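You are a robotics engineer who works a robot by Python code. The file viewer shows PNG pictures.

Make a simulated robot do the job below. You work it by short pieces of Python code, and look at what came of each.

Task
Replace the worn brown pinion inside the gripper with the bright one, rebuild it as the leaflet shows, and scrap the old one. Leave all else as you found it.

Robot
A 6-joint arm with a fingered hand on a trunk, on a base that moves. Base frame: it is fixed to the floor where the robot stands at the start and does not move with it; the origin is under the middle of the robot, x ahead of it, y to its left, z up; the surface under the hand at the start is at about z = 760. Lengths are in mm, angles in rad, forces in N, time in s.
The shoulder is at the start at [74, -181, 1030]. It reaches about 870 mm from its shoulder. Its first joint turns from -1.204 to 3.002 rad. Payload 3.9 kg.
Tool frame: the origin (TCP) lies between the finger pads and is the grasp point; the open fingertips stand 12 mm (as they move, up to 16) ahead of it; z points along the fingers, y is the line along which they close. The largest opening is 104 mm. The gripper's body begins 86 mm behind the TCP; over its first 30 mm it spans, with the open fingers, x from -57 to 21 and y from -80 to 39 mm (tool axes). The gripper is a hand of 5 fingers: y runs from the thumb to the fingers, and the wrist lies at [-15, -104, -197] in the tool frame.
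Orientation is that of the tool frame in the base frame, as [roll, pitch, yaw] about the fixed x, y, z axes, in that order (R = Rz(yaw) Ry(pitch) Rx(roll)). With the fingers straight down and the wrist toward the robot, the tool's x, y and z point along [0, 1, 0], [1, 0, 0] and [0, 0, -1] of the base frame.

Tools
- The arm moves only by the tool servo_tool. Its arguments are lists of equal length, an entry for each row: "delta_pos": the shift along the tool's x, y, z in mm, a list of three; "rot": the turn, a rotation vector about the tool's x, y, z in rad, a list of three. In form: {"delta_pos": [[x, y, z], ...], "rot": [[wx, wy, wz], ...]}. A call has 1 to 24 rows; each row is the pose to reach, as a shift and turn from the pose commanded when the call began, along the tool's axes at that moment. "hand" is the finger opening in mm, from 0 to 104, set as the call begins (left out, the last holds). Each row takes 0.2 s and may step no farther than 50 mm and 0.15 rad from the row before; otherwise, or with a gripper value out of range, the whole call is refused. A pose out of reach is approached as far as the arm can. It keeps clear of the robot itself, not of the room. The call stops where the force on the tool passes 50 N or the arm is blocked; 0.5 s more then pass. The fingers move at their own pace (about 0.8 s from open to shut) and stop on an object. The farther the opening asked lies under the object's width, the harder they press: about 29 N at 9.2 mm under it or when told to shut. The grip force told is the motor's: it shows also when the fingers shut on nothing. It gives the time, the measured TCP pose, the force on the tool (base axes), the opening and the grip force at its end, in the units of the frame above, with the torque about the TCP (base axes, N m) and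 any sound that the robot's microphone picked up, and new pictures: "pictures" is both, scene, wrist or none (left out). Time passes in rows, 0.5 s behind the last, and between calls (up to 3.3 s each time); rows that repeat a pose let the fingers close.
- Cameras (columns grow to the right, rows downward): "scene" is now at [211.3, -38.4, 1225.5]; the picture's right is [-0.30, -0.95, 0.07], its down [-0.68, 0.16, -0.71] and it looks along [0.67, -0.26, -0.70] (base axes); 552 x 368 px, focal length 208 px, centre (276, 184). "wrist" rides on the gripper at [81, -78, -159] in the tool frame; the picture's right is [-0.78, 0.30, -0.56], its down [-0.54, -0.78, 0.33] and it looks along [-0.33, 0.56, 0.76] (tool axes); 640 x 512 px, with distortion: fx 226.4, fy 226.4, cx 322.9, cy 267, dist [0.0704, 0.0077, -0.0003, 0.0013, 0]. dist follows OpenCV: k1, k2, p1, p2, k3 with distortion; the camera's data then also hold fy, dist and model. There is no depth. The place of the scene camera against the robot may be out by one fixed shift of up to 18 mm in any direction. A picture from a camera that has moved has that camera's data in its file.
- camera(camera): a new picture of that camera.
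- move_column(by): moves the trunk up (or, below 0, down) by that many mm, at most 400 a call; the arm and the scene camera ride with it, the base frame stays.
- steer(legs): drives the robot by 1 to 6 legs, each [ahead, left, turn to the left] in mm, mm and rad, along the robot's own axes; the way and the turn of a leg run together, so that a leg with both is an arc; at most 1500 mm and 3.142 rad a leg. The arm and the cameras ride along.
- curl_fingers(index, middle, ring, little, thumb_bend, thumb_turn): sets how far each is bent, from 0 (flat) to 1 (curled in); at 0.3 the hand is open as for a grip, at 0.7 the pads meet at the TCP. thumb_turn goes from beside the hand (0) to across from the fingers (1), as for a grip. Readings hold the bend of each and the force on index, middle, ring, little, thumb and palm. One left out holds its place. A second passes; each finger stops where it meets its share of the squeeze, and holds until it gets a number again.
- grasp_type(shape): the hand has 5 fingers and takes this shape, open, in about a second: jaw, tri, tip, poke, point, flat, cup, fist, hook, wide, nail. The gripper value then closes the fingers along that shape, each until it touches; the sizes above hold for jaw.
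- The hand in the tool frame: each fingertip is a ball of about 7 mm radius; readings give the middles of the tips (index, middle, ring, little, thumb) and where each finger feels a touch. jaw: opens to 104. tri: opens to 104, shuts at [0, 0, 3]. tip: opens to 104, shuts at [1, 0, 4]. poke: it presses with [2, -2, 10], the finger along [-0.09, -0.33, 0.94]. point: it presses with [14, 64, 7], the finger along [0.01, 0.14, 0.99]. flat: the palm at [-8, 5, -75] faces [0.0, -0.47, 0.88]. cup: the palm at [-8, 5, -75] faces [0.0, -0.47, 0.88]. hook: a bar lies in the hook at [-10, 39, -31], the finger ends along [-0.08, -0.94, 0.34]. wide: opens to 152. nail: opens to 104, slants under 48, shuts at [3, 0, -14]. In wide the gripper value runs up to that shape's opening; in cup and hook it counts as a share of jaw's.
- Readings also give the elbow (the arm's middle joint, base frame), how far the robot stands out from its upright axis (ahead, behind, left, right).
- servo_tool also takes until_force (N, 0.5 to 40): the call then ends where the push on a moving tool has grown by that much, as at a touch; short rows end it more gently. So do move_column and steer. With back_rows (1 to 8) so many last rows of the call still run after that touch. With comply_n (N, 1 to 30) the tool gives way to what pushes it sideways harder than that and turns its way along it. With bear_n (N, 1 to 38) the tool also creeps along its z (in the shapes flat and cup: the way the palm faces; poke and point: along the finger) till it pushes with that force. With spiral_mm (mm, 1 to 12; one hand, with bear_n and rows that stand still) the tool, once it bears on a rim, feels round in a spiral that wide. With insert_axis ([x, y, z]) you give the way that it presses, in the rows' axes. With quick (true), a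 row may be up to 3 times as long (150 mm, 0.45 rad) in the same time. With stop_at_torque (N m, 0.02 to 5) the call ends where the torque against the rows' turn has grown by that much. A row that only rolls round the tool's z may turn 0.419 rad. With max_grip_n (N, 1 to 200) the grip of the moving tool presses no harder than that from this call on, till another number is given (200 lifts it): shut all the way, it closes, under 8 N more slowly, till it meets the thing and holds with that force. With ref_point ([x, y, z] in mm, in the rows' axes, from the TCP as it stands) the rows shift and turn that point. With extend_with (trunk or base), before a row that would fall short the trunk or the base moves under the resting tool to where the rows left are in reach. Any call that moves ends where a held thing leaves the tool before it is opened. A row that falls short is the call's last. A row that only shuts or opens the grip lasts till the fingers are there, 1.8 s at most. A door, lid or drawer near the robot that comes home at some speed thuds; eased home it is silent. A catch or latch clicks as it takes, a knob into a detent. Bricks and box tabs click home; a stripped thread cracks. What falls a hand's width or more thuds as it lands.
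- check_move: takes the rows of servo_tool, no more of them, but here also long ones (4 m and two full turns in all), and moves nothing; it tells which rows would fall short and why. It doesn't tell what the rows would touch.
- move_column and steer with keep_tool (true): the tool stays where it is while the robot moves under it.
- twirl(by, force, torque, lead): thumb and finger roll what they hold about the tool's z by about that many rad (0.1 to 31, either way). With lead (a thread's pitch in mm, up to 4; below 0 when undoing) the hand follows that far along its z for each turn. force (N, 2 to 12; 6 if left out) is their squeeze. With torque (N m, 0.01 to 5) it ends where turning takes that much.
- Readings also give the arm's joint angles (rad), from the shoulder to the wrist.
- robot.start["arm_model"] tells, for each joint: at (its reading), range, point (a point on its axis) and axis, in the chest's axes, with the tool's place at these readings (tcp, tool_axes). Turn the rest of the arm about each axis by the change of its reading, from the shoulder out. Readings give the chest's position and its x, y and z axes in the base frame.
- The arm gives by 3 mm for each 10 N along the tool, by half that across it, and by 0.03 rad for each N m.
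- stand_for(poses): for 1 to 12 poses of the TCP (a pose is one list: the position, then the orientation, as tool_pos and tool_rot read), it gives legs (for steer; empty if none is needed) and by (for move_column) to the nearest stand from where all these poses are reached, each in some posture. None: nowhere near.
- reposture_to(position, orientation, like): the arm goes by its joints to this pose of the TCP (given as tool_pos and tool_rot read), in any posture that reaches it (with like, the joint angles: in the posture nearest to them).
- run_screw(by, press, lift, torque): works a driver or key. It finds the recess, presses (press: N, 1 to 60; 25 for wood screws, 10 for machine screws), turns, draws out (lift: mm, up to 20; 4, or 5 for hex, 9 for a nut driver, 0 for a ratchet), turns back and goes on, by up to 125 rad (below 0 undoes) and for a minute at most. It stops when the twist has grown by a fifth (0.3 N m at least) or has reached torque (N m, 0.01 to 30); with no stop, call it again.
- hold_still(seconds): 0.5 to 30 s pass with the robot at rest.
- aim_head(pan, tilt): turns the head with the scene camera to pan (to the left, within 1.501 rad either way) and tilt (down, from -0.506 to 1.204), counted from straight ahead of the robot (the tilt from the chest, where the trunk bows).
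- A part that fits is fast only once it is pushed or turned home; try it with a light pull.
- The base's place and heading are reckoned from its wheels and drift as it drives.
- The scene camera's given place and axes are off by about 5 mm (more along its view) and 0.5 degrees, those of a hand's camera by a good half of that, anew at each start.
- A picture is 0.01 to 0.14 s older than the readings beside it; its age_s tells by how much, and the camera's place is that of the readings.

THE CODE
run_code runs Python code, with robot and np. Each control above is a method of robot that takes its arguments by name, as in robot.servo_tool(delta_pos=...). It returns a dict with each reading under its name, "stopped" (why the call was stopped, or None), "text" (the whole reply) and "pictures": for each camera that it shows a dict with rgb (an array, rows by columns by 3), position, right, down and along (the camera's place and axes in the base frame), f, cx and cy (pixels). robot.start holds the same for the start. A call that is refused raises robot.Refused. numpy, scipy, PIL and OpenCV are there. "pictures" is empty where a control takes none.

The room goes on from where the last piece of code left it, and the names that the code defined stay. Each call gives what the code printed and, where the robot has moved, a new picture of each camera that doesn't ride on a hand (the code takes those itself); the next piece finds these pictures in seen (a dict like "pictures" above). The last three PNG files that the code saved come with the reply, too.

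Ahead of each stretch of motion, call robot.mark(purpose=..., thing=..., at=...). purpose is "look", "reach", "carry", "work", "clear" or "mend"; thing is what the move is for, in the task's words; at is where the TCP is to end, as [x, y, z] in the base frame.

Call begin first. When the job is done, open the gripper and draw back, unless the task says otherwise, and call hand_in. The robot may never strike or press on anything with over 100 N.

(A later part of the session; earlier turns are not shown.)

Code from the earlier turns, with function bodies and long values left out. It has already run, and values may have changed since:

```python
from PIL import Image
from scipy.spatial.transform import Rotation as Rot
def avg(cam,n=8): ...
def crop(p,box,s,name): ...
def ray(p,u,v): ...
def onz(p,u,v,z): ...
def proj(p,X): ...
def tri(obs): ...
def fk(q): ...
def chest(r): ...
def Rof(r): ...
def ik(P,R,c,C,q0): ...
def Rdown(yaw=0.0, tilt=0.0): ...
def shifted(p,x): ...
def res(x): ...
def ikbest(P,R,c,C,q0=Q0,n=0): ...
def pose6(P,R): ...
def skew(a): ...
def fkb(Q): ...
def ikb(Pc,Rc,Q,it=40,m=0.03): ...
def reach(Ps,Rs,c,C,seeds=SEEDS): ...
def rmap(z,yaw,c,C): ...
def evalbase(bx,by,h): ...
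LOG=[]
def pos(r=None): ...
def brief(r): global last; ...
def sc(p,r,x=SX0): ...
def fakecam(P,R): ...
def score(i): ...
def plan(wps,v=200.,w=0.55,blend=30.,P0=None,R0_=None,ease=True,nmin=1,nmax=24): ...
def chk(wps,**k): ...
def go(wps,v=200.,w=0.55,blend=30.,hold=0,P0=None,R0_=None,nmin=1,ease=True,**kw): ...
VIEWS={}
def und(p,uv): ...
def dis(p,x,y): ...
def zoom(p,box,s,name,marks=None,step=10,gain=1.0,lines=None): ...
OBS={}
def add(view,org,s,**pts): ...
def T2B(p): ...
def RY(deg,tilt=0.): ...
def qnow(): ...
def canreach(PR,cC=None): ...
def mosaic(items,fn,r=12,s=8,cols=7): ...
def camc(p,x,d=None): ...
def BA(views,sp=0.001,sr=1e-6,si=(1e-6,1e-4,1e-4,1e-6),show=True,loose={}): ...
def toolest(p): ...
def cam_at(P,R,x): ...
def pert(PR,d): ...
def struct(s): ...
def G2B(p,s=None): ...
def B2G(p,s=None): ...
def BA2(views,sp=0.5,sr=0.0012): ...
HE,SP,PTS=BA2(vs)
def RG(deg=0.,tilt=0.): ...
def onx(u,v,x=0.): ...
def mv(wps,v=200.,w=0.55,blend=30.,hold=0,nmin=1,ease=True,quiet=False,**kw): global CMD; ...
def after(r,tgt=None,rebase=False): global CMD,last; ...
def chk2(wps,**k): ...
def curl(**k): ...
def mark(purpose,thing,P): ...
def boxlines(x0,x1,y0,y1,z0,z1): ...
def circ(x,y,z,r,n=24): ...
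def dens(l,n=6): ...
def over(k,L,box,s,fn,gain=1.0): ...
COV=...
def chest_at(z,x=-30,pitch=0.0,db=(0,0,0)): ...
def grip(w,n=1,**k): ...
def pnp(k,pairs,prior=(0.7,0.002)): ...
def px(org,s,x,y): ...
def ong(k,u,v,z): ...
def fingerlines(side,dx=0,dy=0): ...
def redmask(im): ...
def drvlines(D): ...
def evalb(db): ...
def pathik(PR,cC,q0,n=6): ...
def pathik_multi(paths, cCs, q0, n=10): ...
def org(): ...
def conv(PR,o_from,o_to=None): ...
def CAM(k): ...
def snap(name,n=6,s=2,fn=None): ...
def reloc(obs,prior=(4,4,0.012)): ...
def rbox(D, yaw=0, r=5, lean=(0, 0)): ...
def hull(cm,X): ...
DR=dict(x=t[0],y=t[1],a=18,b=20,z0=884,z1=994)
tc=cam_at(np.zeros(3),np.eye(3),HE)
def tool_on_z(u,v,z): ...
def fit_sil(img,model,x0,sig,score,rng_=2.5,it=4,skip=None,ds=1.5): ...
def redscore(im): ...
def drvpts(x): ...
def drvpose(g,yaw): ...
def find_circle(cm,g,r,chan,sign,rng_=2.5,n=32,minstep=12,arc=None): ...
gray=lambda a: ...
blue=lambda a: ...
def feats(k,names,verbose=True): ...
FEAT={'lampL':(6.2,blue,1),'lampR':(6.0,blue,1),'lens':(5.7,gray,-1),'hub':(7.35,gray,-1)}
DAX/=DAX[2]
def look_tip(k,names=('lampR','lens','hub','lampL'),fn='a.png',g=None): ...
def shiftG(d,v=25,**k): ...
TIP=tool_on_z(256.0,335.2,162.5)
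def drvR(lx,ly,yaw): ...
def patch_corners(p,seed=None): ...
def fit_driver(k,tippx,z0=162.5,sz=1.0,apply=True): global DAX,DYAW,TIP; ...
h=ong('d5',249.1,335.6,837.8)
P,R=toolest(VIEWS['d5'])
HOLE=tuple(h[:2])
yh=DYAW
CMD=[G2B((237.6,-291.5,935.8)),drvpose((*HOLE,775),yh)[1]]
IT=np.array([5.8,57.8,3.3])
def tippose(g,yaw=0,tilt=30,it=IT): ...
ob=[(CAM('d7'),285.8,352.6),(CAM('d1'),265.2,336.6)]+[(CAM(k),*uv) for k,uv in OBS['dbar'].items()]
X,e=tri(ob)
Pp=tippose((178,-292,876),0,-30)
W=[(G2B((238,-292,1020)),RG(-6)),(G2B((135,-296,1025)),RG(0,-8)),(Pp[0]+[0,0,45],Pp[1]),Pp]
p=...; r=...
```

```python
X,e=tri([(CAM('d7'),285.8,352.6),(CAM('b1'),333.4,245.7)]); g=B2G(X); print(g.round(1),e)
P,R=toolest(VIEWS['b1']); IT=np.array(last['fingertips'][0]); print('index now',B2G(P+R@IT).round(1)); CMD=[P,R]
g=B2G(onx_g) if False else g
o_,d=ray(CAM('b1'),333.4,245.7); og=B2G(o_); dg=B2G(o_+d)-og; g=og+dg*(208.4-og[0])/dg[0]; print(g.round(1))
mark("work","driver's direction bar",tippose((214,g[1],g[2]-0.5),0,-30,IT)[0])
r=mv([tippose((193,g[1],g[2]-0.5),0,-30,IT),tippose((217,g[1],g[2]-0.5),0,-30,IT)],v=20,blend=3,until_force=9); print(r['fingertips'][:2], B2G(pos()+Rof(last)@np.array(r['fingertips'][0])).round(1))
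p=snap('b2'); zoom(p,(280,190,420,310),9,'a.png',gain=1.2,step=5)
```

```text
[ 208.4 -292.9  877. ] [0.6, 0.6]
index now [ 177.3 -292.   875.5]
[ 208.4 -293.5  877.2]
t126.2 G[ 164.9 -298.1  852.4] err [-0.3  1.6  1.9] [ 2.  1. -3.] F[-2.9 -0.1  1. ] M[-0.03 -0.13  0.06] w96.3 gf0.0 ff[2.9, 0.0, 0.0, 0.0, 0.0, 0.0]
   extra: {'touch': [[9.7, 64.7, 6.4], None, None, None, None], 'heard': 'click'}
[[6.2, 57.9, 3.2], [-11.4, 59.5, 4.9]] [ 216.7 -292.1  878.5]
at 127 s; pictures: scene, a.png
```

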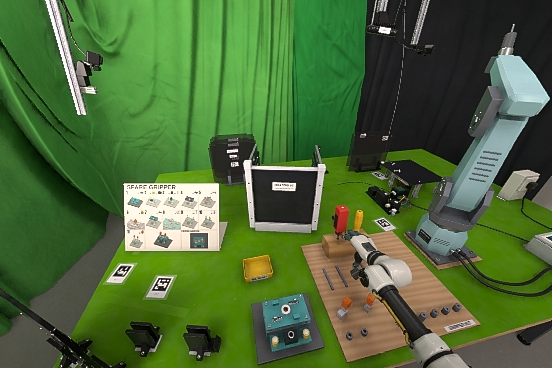

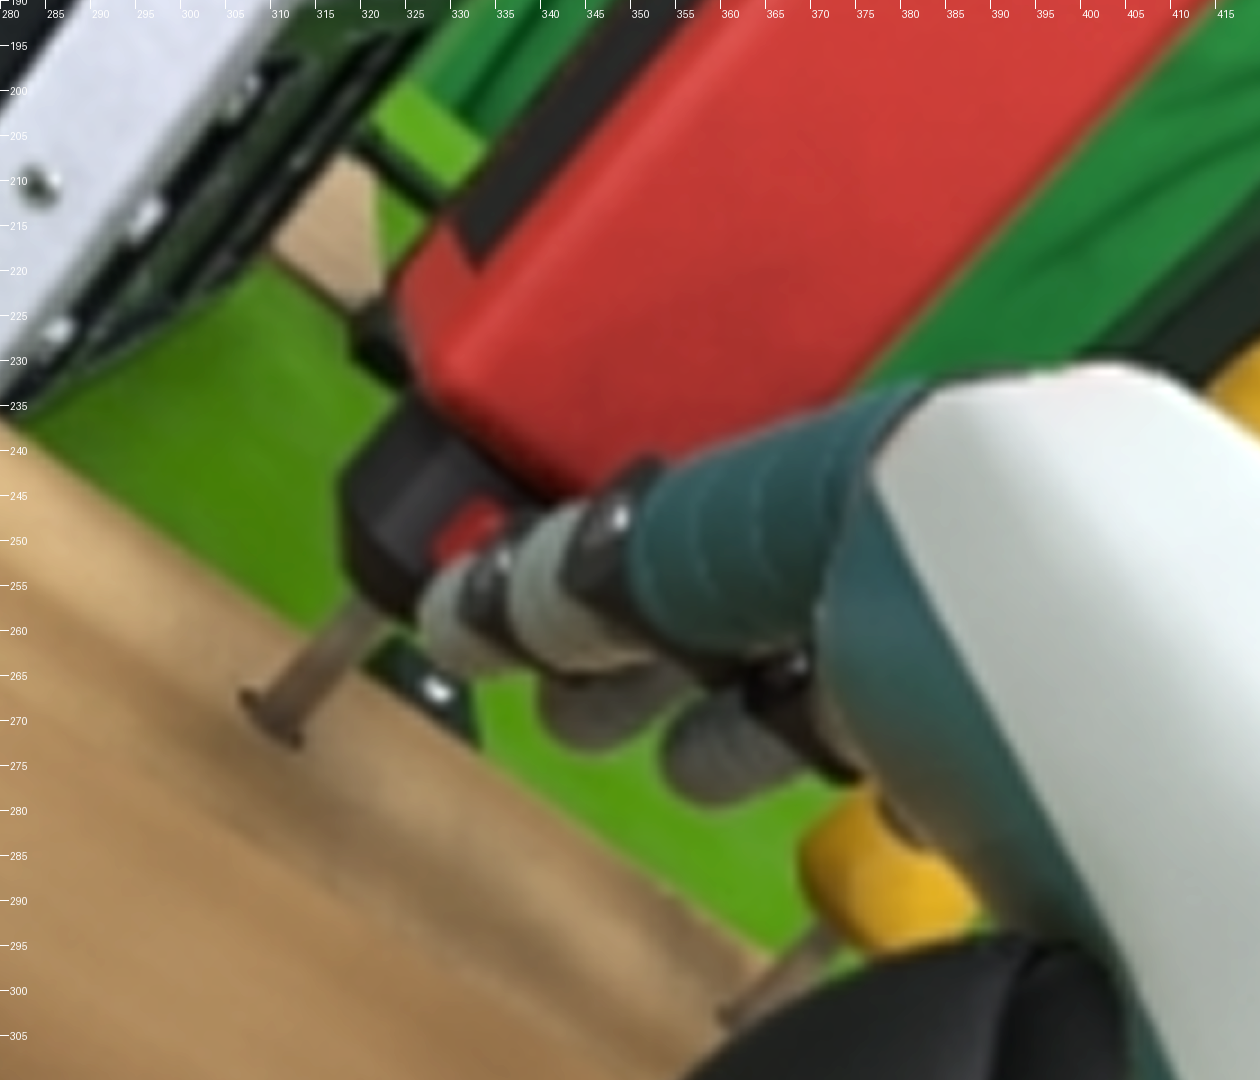

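```python
mark("reach","electric driver",G2B((239,-293.8,1022)))
Pb=tippose((183,-293,878),0,-30,IT)
W=[Pb,(Pb[0]+[0,0,60],RG(0,-24)),(G2B((135,-296,1025)),RG(0,-6)),(G2B((215,-294,1028)),RG(0))]
if chk2(W):
    r=mv(W,v=170,blend=12)
    p=snap('d8'); cm=CAM('d8'); zoom(cm,(240,250,360,360),10,'a.png',gain=1.2,step=5,lines=[hull(cm,G2B(rbox(DR)))])
```

```text
t129.5 G[ 216.2 -292.8 1027.9] err [ 1.2  1.2 -0.1] [-1.  6. -1.] F[-0.1 -0.   0.2] M[ 0.01  0.   -0.03] w97.3 gf0.0 ff[0.0, 0.0, 0.0, 0.0, 0.0, 0.1]
at 130 s; pictures: scene, a.png
```

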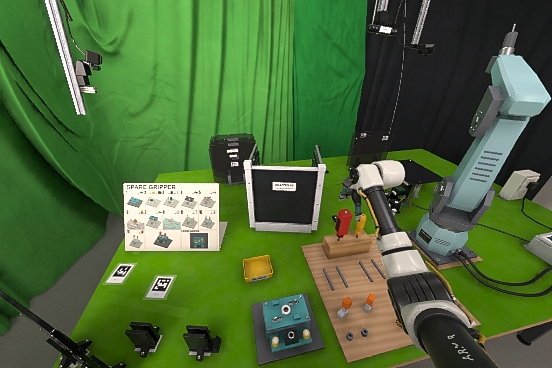

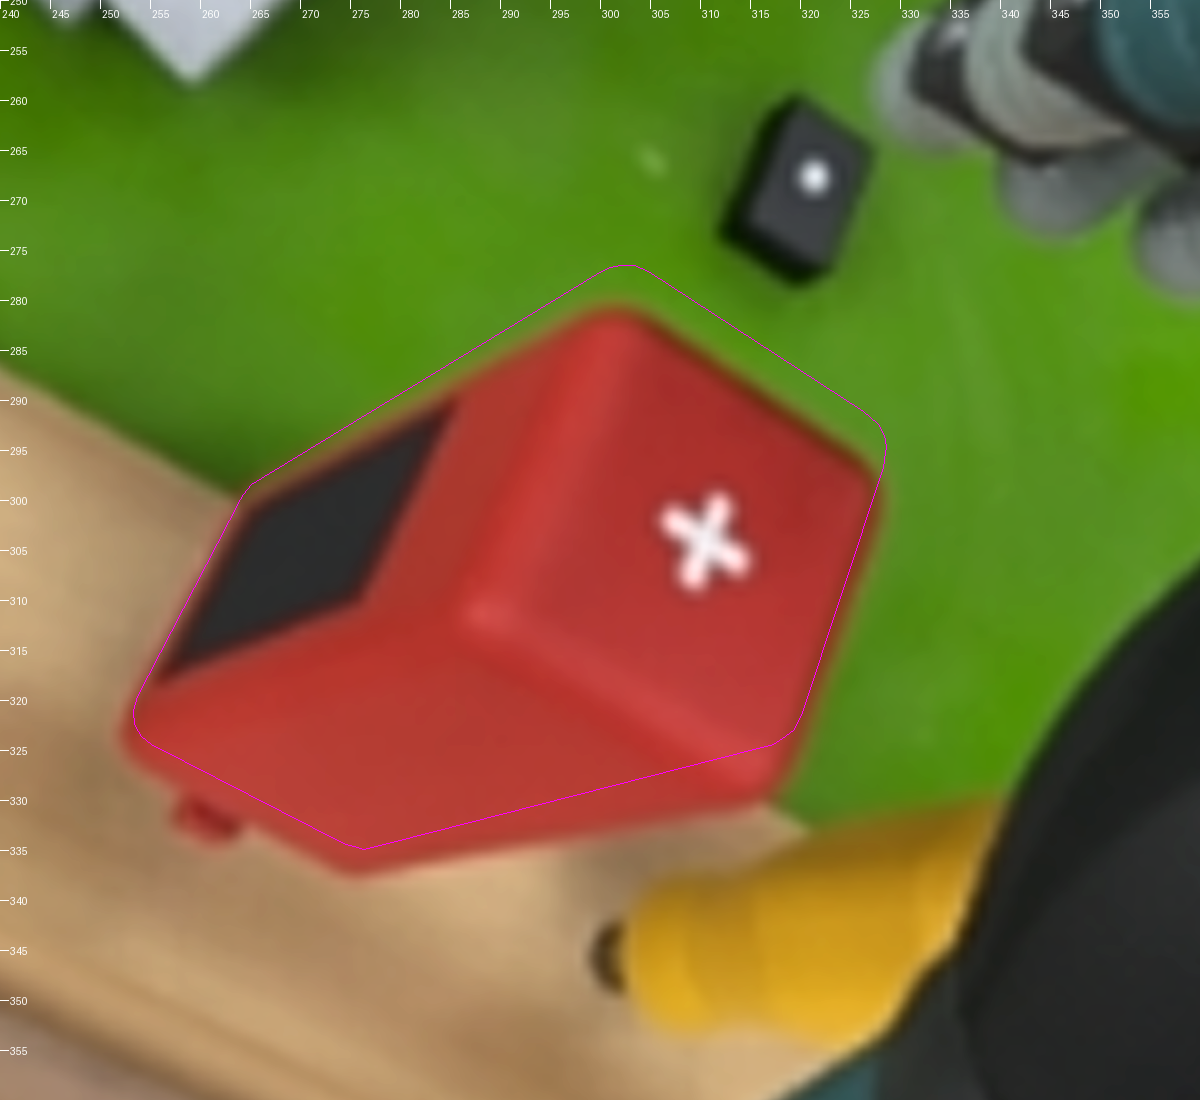

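```python
print(ong('d8',310.4,304.1,993.9).round(1))
CMD=list(toolest(VIEWS['d8']))
gD=(237.3,-293.0,936.5)
mv([(G2B((gD[0],gD[1],1016)),RG(0)),(G2B(gD),RG(0))],v=100,blend=8,hand=64)
r=grip(0,max_grip_n=200); print(r['fingertips'])
mark("carry","electric driver",G2B((gD[0],gD[1],1020)))
r=mv([(G2B((gD[0],gD[1],1020)),RG(0))],v=80); print(r['fingertips'])
p=snap('d9',n=10); fit_driver('d9',None,z0=162.5); zoom(p,(235,305,295,360),18,'a.png',marks=proj(tc,TIP),step=5)
```

```text
[ 232.7 -293.6  993.9]
t134.7 G[ 237.5 -294.2  936.9] err [ 0.2 -1.2  0.4] [-3. -2. -2.] F[-0.3  1.3 -0.2] M[-0.01  0.01  0.  ] w64.0 gf0.0 ff[0.1, 0.0, 0.1, 0.0, 0.0, 0.1]
t136.7 G[ 237.1 -294.   936.7] err [-0.2 -1.   0.2] [-5. -2. -2.] F[-0.5  0.4  0.6] M[ 0.    0.04 -0.03] w31.1 gf29.1 ff[16.6, 10.4, 0.0, 0.0, 27.5, 0.0]
   extra: {'mean force': [0.02, -0.11, 0.23], 'touch': [[5.9, 21.3, 3.9], [-11.0, 21.1, 4.2], None, None, [1.0, -20.8, 3.1]]}
   tips [5.5, 24.8, 4.3] [-10.9, 24.7, 3.9] [0.8, -25.2, 2.5]
[[5.5, 24.8, 4.3], [-10.9, 24.7, 3.9], [-26.7, 17.6, -0.2], [-42.4, 20.3, -11.1], [0.8, -25.2, 2.5]]
t138.5 G[ 237.1 -295.  1020.9] err [-0.2 -2.   0.9] [-3. -1. -2.] F[ 0.1  0.  -4.3] M[0.02 0.02 0.02] w30.5 gf29.2 ff[16.4, 10.4, 0.0, 0.1, 26.7, 0.0]
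   extra: {'touch': [[6.5, 21.0, 3.9], [-10.1, 20.8, 3.6], None, None, [-0.1, -21.5, 3.6]]}
[[5.5, 24.8, 4.3], [-10.9, 24.7, 3.9], [-27.1, 17.3, 0.5], [-42.4, 20.3, -11.1], [0.0, -26.4, 2.4]]
driver tip [  2.7   0.3 161.2] lean [0.003 0.005] yaw 1.3 res 1.7 tip px [256.2 332.6]
at 138 s; pictures: scene, a.png
```

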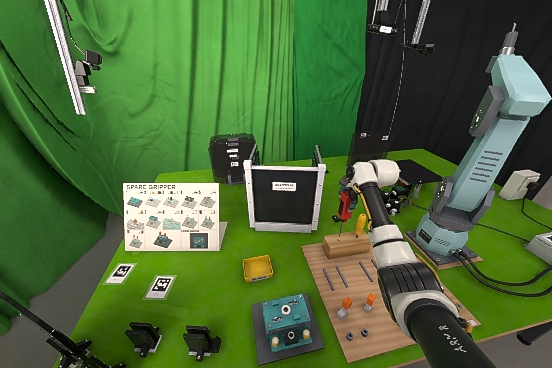

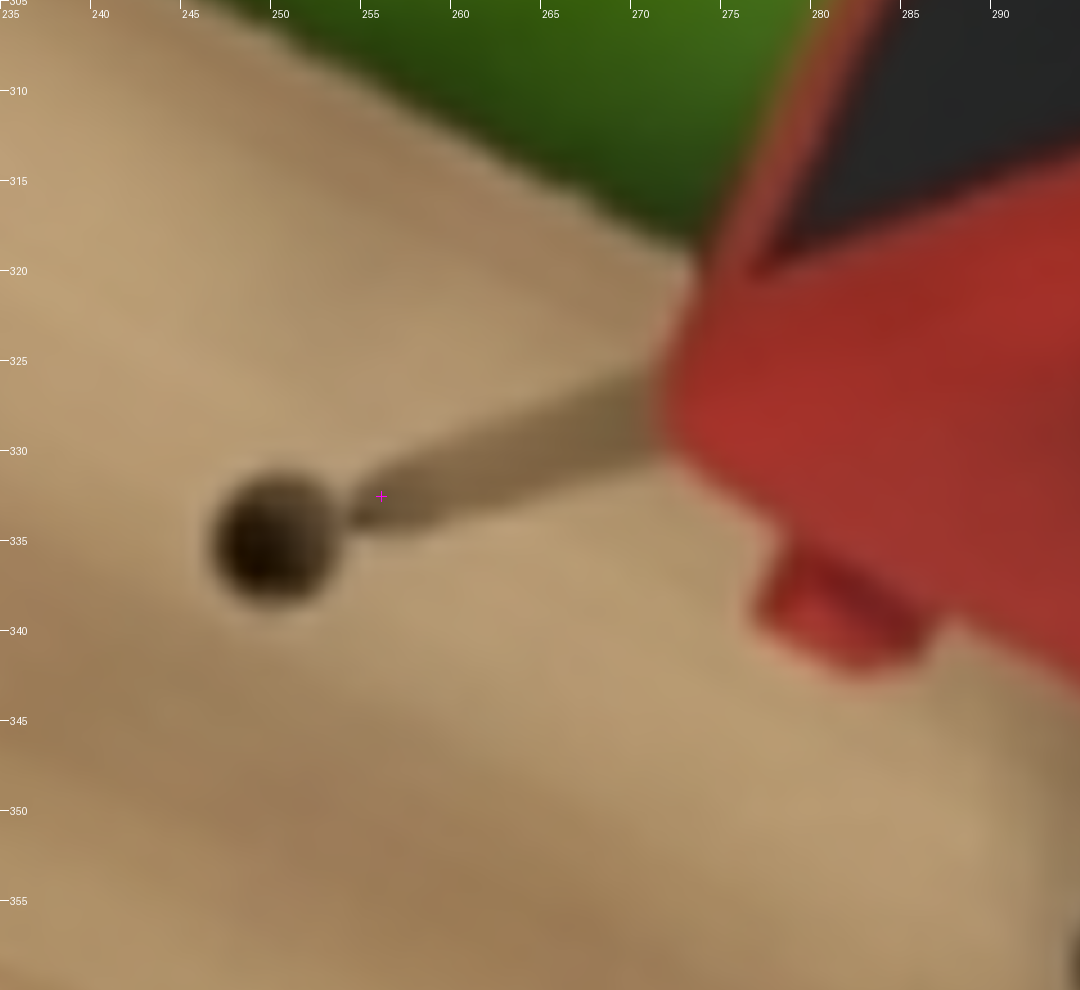

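```python
fit_driver('d9',(254.8,333.6),z0=163.0,sz=0.5)
mark("carry","electric driver",drvpose((-31,-55,863),35)[0])
r=after(robot.steer(legs=[[-150,0,0]])); print(r['robot x, y, heading'])
W=[drvpose((70,-230,888),8),drvpose((-31,-55,886),35),drvpose((-31,-55,864),35)]
if chk2(W):
    r=mv(W,v=170,blend=12); print(r['fingertips'])
    snap('s5',n=10); ob=feats('s5',FEAT); reloc({'s5':ob},prior=(2,2,0.003)); fit_driver('s5',None,z0=163,sz=0.5,apply=False)
    P,R=VIEWS['s5']['best']; print('tip',B2G(P+R@TIP).round(1))
    over('s5',COV,(200,240,300,370),9,'a.png',1.1)
```

```text
driver tip [  3.3  -1.2 162.6] lean [ 0.01  -0.006] yaw 1.9 res 2.2 tip px [254.9 333.5]
t140.5 G[  90.7 -308.  1021.3] F[-0.1 -0.3 -3.7] M[0.05 0.   0.01] w30.5 gf29.1 ff[16.3, 10.4, 0.0, 0.1, 26.6, 0.1]
   extra: {'touch': [[6.4, 20.8, 4.5], [-9.7, 20.9, 4.0], None, None, [-0.4, -20.9, 3.3]]}
[219.7, 157.9, -0.102]
t143.1 G[ -31.2  -58.3 1025.6] err [-1.3 -2.  -1. ] [-3. -5. -5.] F[ 0.8  0.3 -4.2] M[-0.02 -0.   -0.03] w30.7 gf29.2 ff[16.6, 10.3, 0.0, 0.0, 26.8, 0.1]
   extra: {'touch': [[6.2, 21.5, 3.3], [-11.2, 21.5, 4.2], None, None, [1.2, -20.9, 2.5]]}
[[4.9, 24.3, 3.9], [-10.9, 24.7, 3.9], [-27.1, 17.3, 0.5], [-42.4, 20.3, -11.1], [1.8, -26.0, 2.9]]
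   s5 lampL (array([-0.81, -0.71]), np.float64(6.16), 0.14, 32)
   s5 lampR (array([-0.87,  0.21]), np.float64(5.89), 0.02, 32)
   s5 lens (array([-0.67, -0.2 ]), np.float64(5.6), 0.11, 32)
   s5 hub (array([-0.96,  0.3 ]), np.float64(7.2), 0.02, 32)
origin change [-0.7079  0.6168 -0.0013]
  s5 d [ 0.04 -0.04  0.01] [-0.1 -0.1  0.2] res [[-0.0, 0.5], [-0.0, -0.2], [-0.2, 0.1], [0.3, -0.4]]
driver tip [  0.8   1.7 162.7] lean [-0.008  0.008] yaw 2.6 res 1.3 tip px [257.5 332.3]
tip [-31.  -58.2 863.1]
at 143 s; pictures: scene, a.png
```

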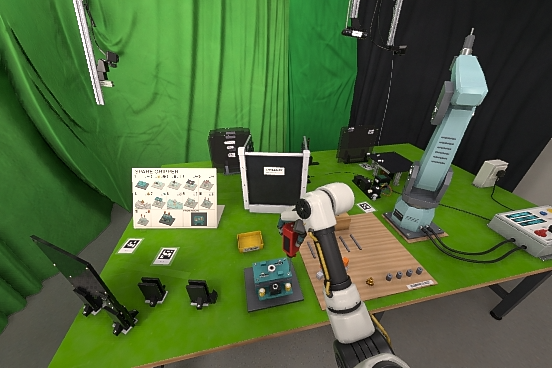

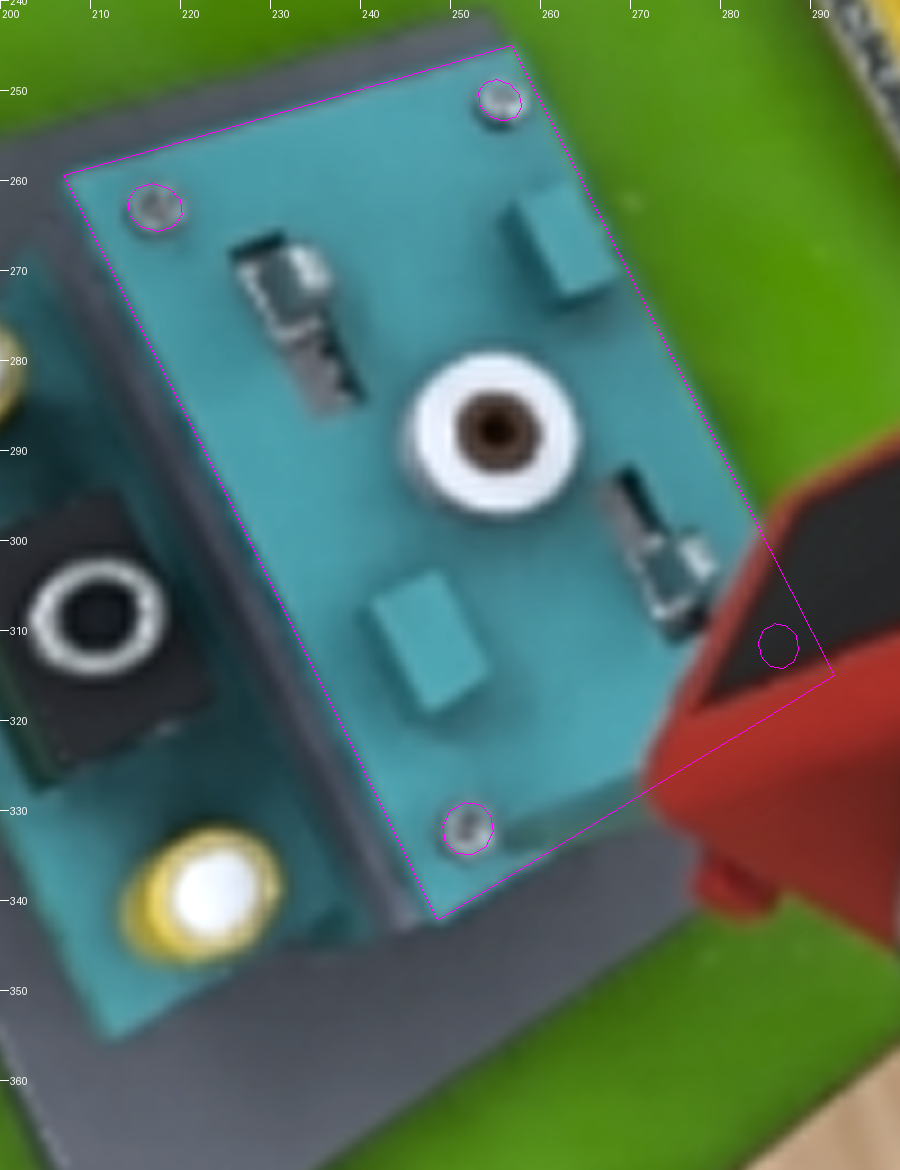

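```python
def centre(k,g,tippx=None,z0=163.0,dz=0.):
    global TIP
    if tippx is not None: fit_driver(k,tippx,z0=z0,sz=0.3)
    P,R=conv(VIEWS[k]['best'],VIEWS[k]['org']); t=B2G(P+R@TIP); d=np.array([g[0]-t[0],g[1]-t[1],dz]); print('tip',t.round(1),'shift',d.round(1))
    if np.linalg.norm(d)>0.7: shiftG(d)
    return t
centre('s5',(-31,-55),(255.9,333.3))
mark("work","near right screw",CMD[0])
r=robot.run_screw(by=-125,press=12,lift=4); print(r['text'][-200:]); after(r); print(r['fingertips'])
t=look_tip('s6')
```

```text
driver tip [ 2.000e+00 -1.000e-01  1.629e+02] lean [-0.    -0.002] yaw 3.0 res 1.3 tip px [256.1 333.2]
tip [-29.3 -58.7 862.8] shift [-1.7  3.7  0. ]
t144.1 G[ -31.8  -53.8 1025.1] err [-1.1 -0.7 -1.5] [-3. -5. -5.] F[-0.6 -0.  -2.3] M[ 0.01 -0.01  0.01] w30.0 gf29.2 ff[15.7, 11.1, 0.0, 0.0, 26.9, 0.0]
   extra: {'touch': [[5.8, 20.5, 4.0], [-11.4, 20.9, 4.4], None, None, [0.3, -20.8, 1.9]]}
ition: [193.4, 153.0, 1300.5]
chest axes: [[0.9952, -0.0977, -0.0102], [0.0978, 0.9952, 0.0025], [0.0099, -0.0035, 0.9999]]
head pan, tilt: [-0.312, 0.539]
turned: 0.0
stopped: it comes no further out
t171.3 G[ -32.   -53.9 1020.6] F[ 0.9 -0.8 -2.9] M[-0.01  0.02  0.02] w30.4 gf29.0 ff[18.1, 10.4, 0.1, 0.0, 28.6, 0.1]  STOPPED: it comes no further out
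   extra: {'touch': [[6.9, 22.4, 4.8], [-10.3, 21.8, 5.2], None, None, [2.5, -19.4, 1.4]], 'turned': 0.0}
[[6.4, 26.8, 5.1], [-12.1, 26.6, 5.0], [-27.1, 17.3, 0.5], [-42.4, 20.3, -11.1], [3.5, -24.7, 2.2]]
s6 d [-0.46  0.02 -0.14] [-0.2  0.5  0.4] res 0.3 G [ -32.84  -54.51 1020.71]
tip [-27.22 -53.85 857.87] n 4
at 171 s; pictures: scene, a.png
```

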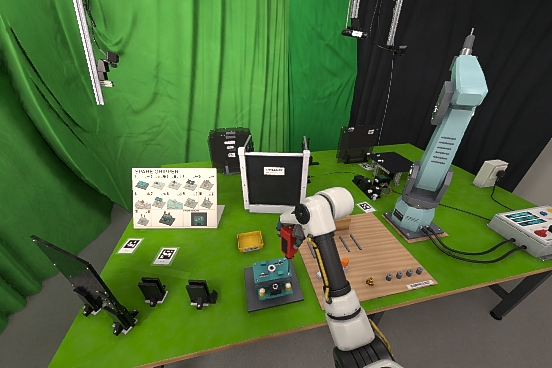

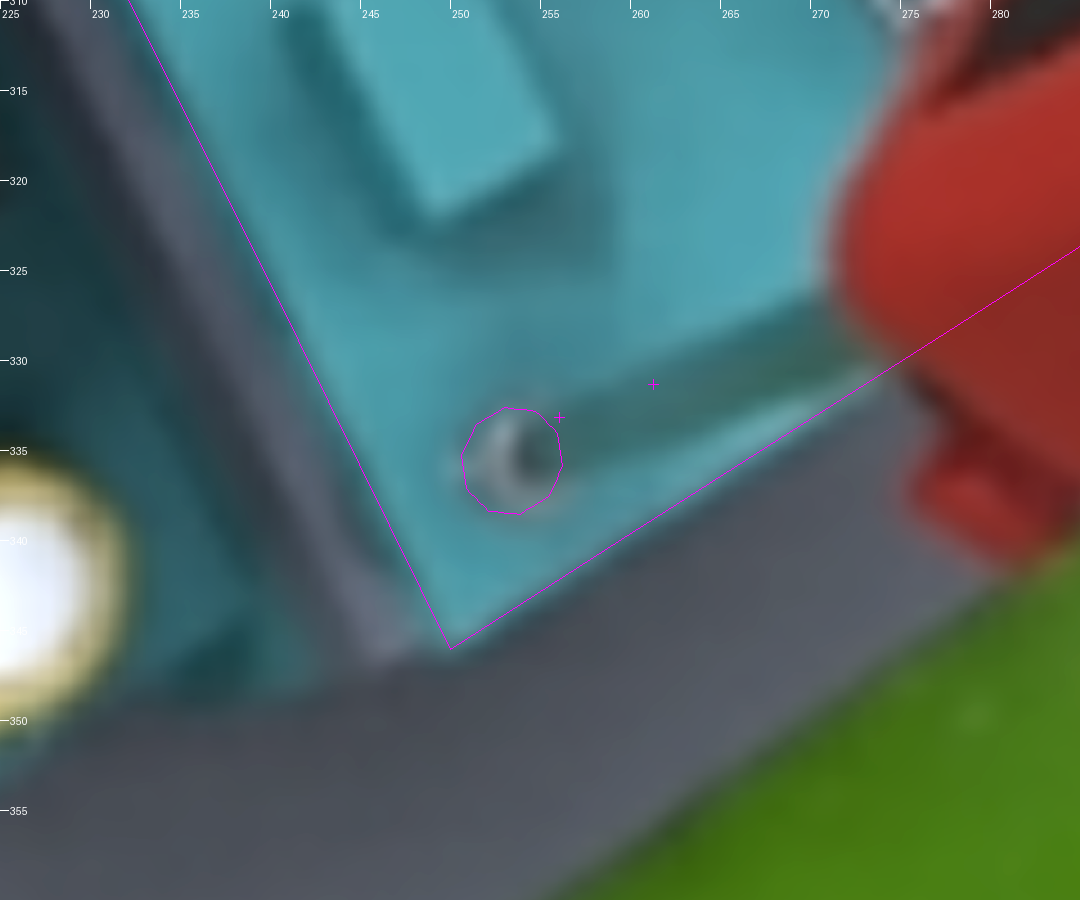

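```python
mark("carry","near right screw",CMD[0]+[0,0,28])
r=mv([(CMD[0]+[0,0,28],CMD[1])],v=18); print(r['fingertips'])
snap('s7',n=12); pnp('s7',feats('s7',FEAT,False)); zoom(VIEWS['s7'],(225,310,285,360),18,'a.png',gain=1.2,step=5)
S6=avg('scene'); zoom(S6,(255,225,315,295),14,'b.png')
```

```text
t173.4 G[ -31.1  -54.6 1048.6] err [ 1.  -0.7  0. ] [ 1. -2.  0.] F[ 0.2 -0.1 -2.9] M[-0.05 -0.03  0.01] w30.5 gf29.2 ff[17.8, 10.4, 0.0, 0.0, 28.2, 0.0]
   extra: {'touch': [[7.5, 22.6, 5.2], [-11.4, 20.8, 5.4], None, None, [3.2, -18.7, 2.4]]}
[[6.4, 26.8, 5.1], [-12.1, 26.6, 5.0], [-27.1, 17.3, 0.5], [-42.4, 20.3, -11.1], [3.5, -24.7, 2.2]]
s7 d [-1.13 -0.04 -0.23] [-0.4  1.8  0.9] res 0.28 G [ -32.82  -54.65 1049.63]
at 173 s; pictures: scene, a.png, b.png
```

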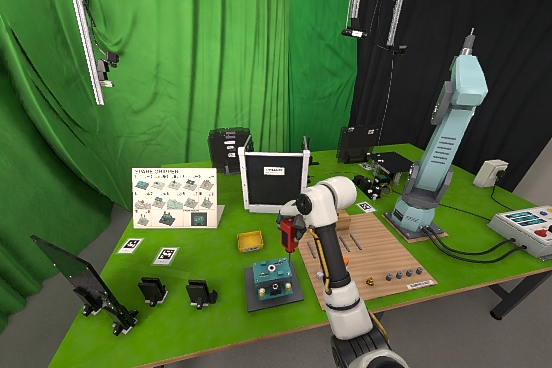

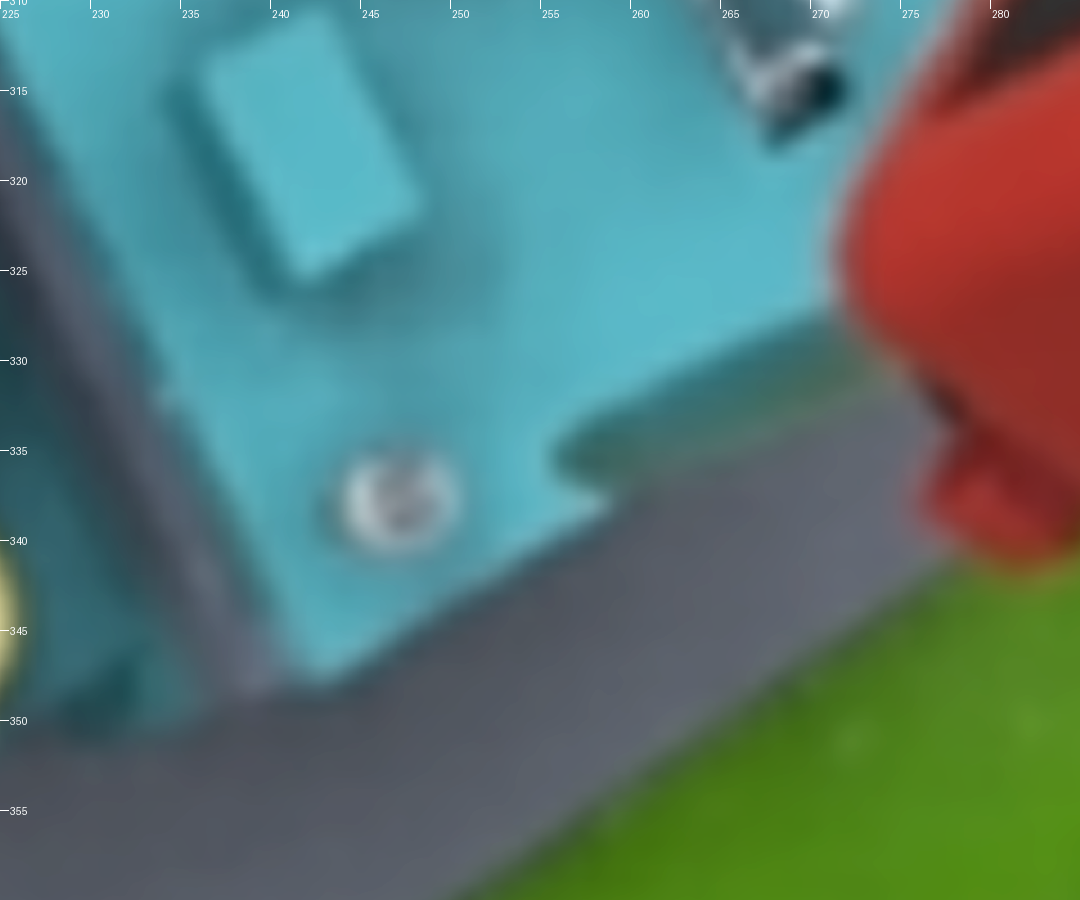

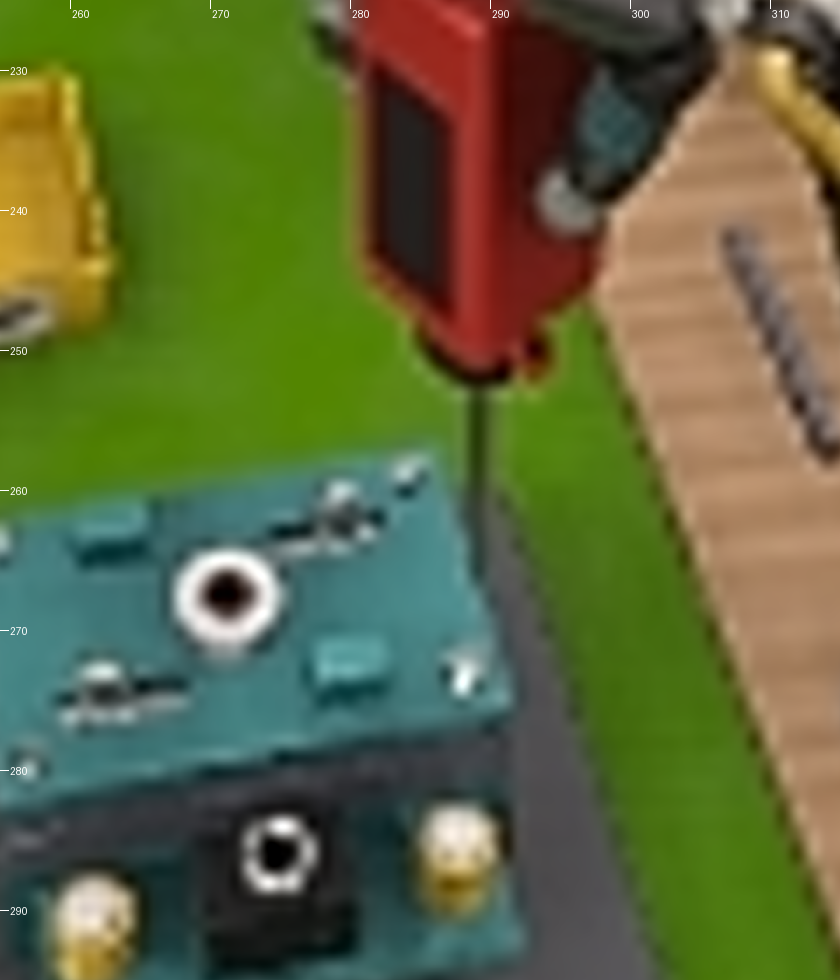

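```python
def headz(k,g,uv):
    cm=CAM(k); zs=np.arange(850,885,0.1); U=proj(cm,G2B([(g[0],g[1],z) for z in zs])); d=np.linalg.norm(U-uv,axis=1); return round(zs[d.argmin()],1),round(d.min(),2)
print('s7',headz('s7',(-31,-55),(247.2,337.8)),'s4(before)',)
pnp('s4',feats('s4',FEAT,False)) if False else None
print('s5',headz('s5',(-31,-55),(200+468/9,240+829/9)),'s6',headz('s6',(-31,-55),(254.7,335.4)))
ims=[]
for k in('s5','s6','s7'):
    cm=CAM(k); u=proj(cm,G2B((-31,-55,855.7)))[0]
    ims.append(zoom(cm,(u[0]-10,u[1]-10,u[0]+12,u[1]+10),22,None,gain=1.2,step=5,lines=[proj(cm,G2B(circ(-31,-55,z,4.2))) for z in(855.0,)]+[proj(cm,G2B(dens(COV[0])))]))
out=Image.new('RGB',(1480,450))
for i,im in enumerate(ims): out.paste(im,(i*492,0))
out.save('a.png'); print(LOG[-1][-100:])
```

```text
s7 (np.float64(860.9), np.float64(0.07)) s4(before)
s5 (np.float64(855.6), np.float64(0.02)) s6 (np.float64(859.9), np.float64(0.21))
0977, -0.0103], [0.0978, 0.9952, 0.0026], [0.0099, -0.0036, 0.9999]]
head pan, tilt: [-0.312, 0.539]
at 173 s; pictures: a.png
```

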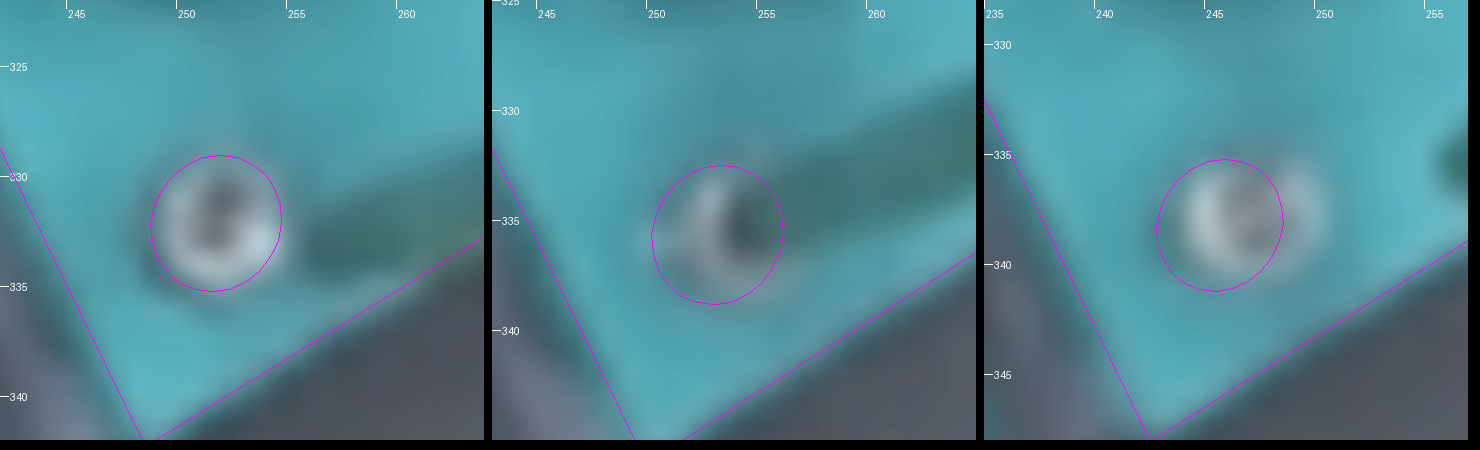

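```python
fit_driver('s7',(255.9,335.6),z0=163,sz=0.3)
CMD=list(VIEWS['s7']['best'])
mark("work","near right screw",drvpose((-31,-55,867),35)[0])
mv([drvpose((-31,-55,867),35)],v=50)
snap('s8',n=10); pnp('s8',feats('s8',FEAT,False)); centre('s8',(-31,-55))
r=robot.run_screw(by=-1,press=5,lift=20); print(r['text'][-120:]); after(r); print(r['fingertips'])
snap('s9',n=12); pnp('s9',feats('s9',FEAT,False)); zoom(VIEWS['s9'],(225,310,285,360),18,'a.png',gain=1.2,step=5)
S6=avg('scene'); zoom(S6,(255,225,315,295),14,'b.png')
```

```text
driver tip [  0.6  -2.8 162.9] lean [-0.015 -0.032] yaw 6.7 res 2.1 tip px [256.1 335.5]
t174.6 G[ -30.8  -56.6 1029.3] err [ 0.5  2.2 -0.6] [-4. -0. -1.] F[-0.4  0.2 -4. ] M[-0.01  0.01 -0.03] w30.5 gf28.6 ff[17.8, 10.4, 0.0, 0.1, 28.1, 0.1]
   extra: {'touch': [[6.7, 21.7, 4.6], [-11.3, 21.9, 4.9], None, None, [3.0, -18.5, 2.0]]}
s8 d [-0.67 -0.93 -0.16] [-1.7  0.9  0.7] res 0.41 G [ -31.91  -57.55 1029.18]
tip [-31.5 -54.6 866.3] shift [ 0.5 -0.4  0. ]
52, 0.0022], [0.0099, -0.0031, 0.9999]]
head pan, tilt: [-0.312, 0.539]
turned: 0.0
stopped: the bit has found no recess
t263.8 G[ -33.1  -56.2 1021. ] F[-0.8 -0.7 -3.2] M[-0.    0.02  0.04] w30.4 gf28.6 ff[17.2, 10.4, 0.1, 0.0, 27.6, 0.1]  STOPPED: the bit has found no recess
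   extra: {'touch': [[6.6, 22.8, 5.3], [-11.5, 21.1, 4.4], None, None, [3.1, -18.5, 2.3]], 'turned': 0.0}
[[7.5, 26.9, 5.0], [-12.1, 26.6, 5.0], [-27.1, 17.3, 0.5], [-42.4, 20.3, -11.1], [3.5, -24.7, 2.2]]
s9 d [-0.72 -0.9   0.05] [-1.4  0.9  0.5] res 0.43 G [ -33.82  -56.22 1021.34]
at 264 s; pictures: scene, a.png, b.png
```

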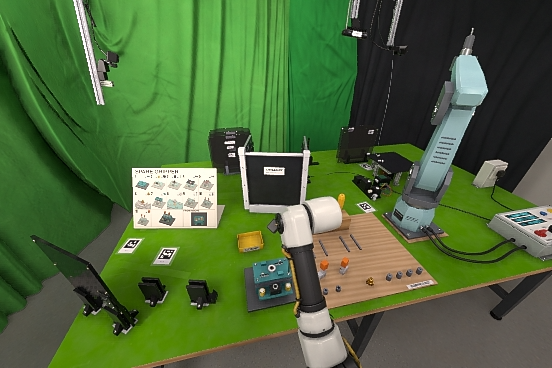

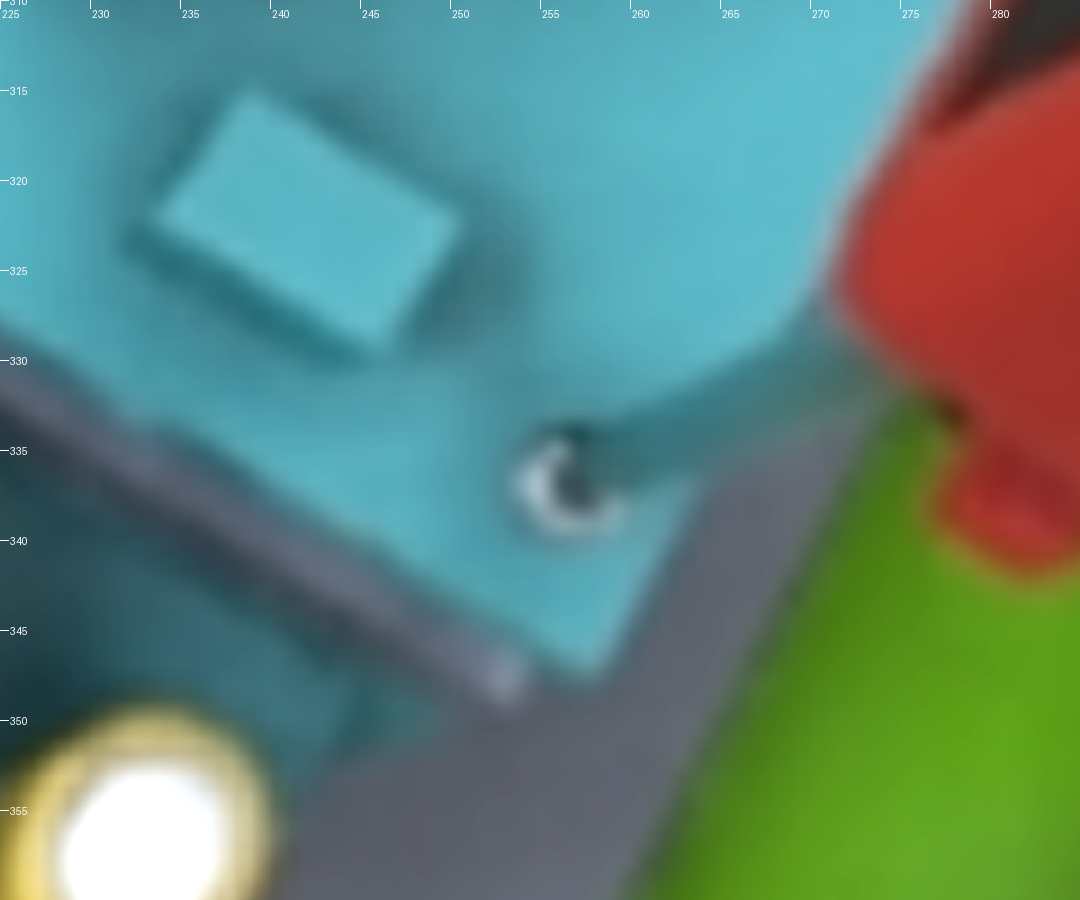

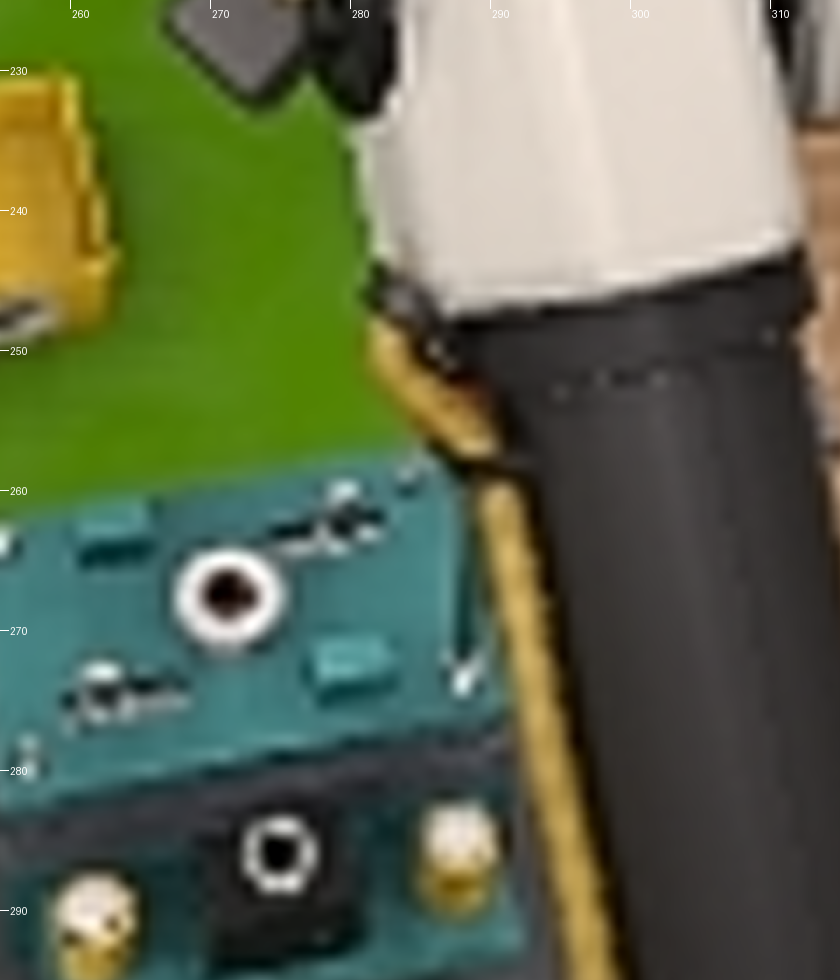

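```python
r=robot.hold_still(seconds=1); after(r,CMD); print(r['text'][:330])
fit_driver('s9',None,z0=163,sz=0.3,apply=False); fit_driver('s8',None,z0=163,sz=0.3,apply=False); fit_driver('s7',None,z0=163,sz=0.3,apply=False); fit_driver('s6',None,z0=163,sz=0.3,apply=False)
print(headz('s9',(-31,-55),(256.6,336.8)))
P,R=VIEWS['s9']['best']; print('free tip would be',B2G(P+R@TIP).round(1),'axis in G',(Rot.from_euler('z',-SP['psi']).as_matrix()@R@DAX).round(3))
```

```text
t264.8 G[ -33.1  -56.2 1021. ] err [0. 0. 0.] [0. 0. 0.] F[-0.2 -1.6 -2.1] M[-0.04  0.03 -0.03] w30.4 gf28.8 ff[17.2, 10.3, 0.1, 0.0, 27.6, 0.0]
   extra: {'mean force': [-0.1, -0.09, -3.08], 'touch': [[6.3, 22.9, 4.9], [-11.4, 21.5, 5.4], None, None, [2.7, -20.2, 2.0]]}
time_s: 264.8
tool_pos: [706.1, -118.6, 1021.0]
tool_rot: [3.098, -0.018, 1.458]
force: [-0.5, -1.5, -2.1]
mean force: [-0.1, -0.09, -3.08]
moment: [-0.03, 0.04, -0.03]
grip_width: 30.4
grasp_force: 28.8
shape: jaw
bend: [0.54, 0.55, 0.63, 0.62, 0.55, 0.99]
finger forces: [17.2, 10.3, 0.1, 0.0, 27.6, 0.0]
fingertips: [[7.5, 26.9
driver tip [ -1.2  -1.  162.8] lean [-0.026 -0.022] yaw 5.7 res 1.9 tip px [257.8 334.8]
driver tip [ -0.4  -0.9 162.8] lean [-0.021 -0.022] yaw 6.3 res 1.7 tip px [257.3 334.5]
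driver tip [ -0.3  -0.6 162.8] lean [-0.02 -0.02] yaw 6.2 res 1.6 tip px [257.4 334.3]
driver tip [  1.6  -0.6 162.8] lean [-0.007 -0.021] yaw 6.1 res 1.8 tip px [256.1 333.6]
(np.float64(858.2), np.float64(0.53))
free tip would be [-29.6 -52.7 858.5] axis in G [ 0.013  0.002 -1.001]
at 265 s; pictures: scene
```

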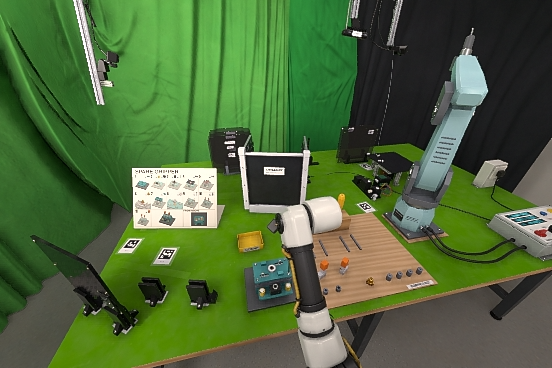

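```python
X,e=tri([(CAM('s7'),247.2,337.8),(CAM('s9'),256.6,336.8)]); print(B2G(X).round(1),e)
fit_driver('s9',(256.3,336.1),z0=163,sz=0.3)
P,R=VIEWS['s9']['best']; t=B2G(P+R@TIP); print(t.round(1))
shiftG((-31-t[0],-55-t[1],0))
r=shiftG((0,0,-7),v=5,until_force=4)
snap('s10',n=12); pnp('s10',feats('s10',FEAT,False)); zoom(VIEWS['s10'],(240,320,275,350),30,'a.png',gain=1.2,step=5)
```

```text
[-29.  -55.5 854.3] [0.39, 0.39]
driver tip [ -0.3  -3.1 162.8] lean [-0.02  -0.034] yaw 6.2 res 2.1 tip px [256.5 336. ]
[-29.9 -53.6 858.5]
t265.4 G[ -33.7  -58.  1021.4] err [ 0.6 -0.4  0.4] [ 0.  0. -0.] F[ 0.1  0.4 -3.2] M[-0.01 -0.01  0.  ] w30.4 gf28.5 ff[17.3, 10.3, 0.1, 0.0, 27.5, 0.0]
   extra: {'touch': [[6.9, 23.8, 5.4], [-10.5, 21.5, 5.0], None, None, [2.2, -19.3, 2.7]]}
t267.2 G[ -34.8  -58.6 1020.5] err [-0.5 -1.   6.5] [ 0. -2. -0.] F[ 0.3 -0.1 -1.5] M[-0.01 -0.    0.04] w30.4 gf29.2 ff[17.3, 10.4, 0.0, 0.0, 27.6, 0.0]  STOPPED: stopped in row 6: the force on the tool changed by as much as was asked; the commanded pose now lies on the row's line, as far along as the tool got
   extra: {'touch': [[7.2, 23.2, 5.7], [-10.4, 21.4, 5.1], None, None, [2.4, -18.8, 2.2]], 'stopped in row 6': "the force on the tool changed by as much as was asked; the commanded pose now lies on the row's line, as far along as the tool got"}
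s10 d [-0.26 -0.55  0.04] [-0.9  0.3  0.4] res 0.39 G [ -35.17  -58.7  1021.28]
at 267 s; pictures: scene, a.png
```

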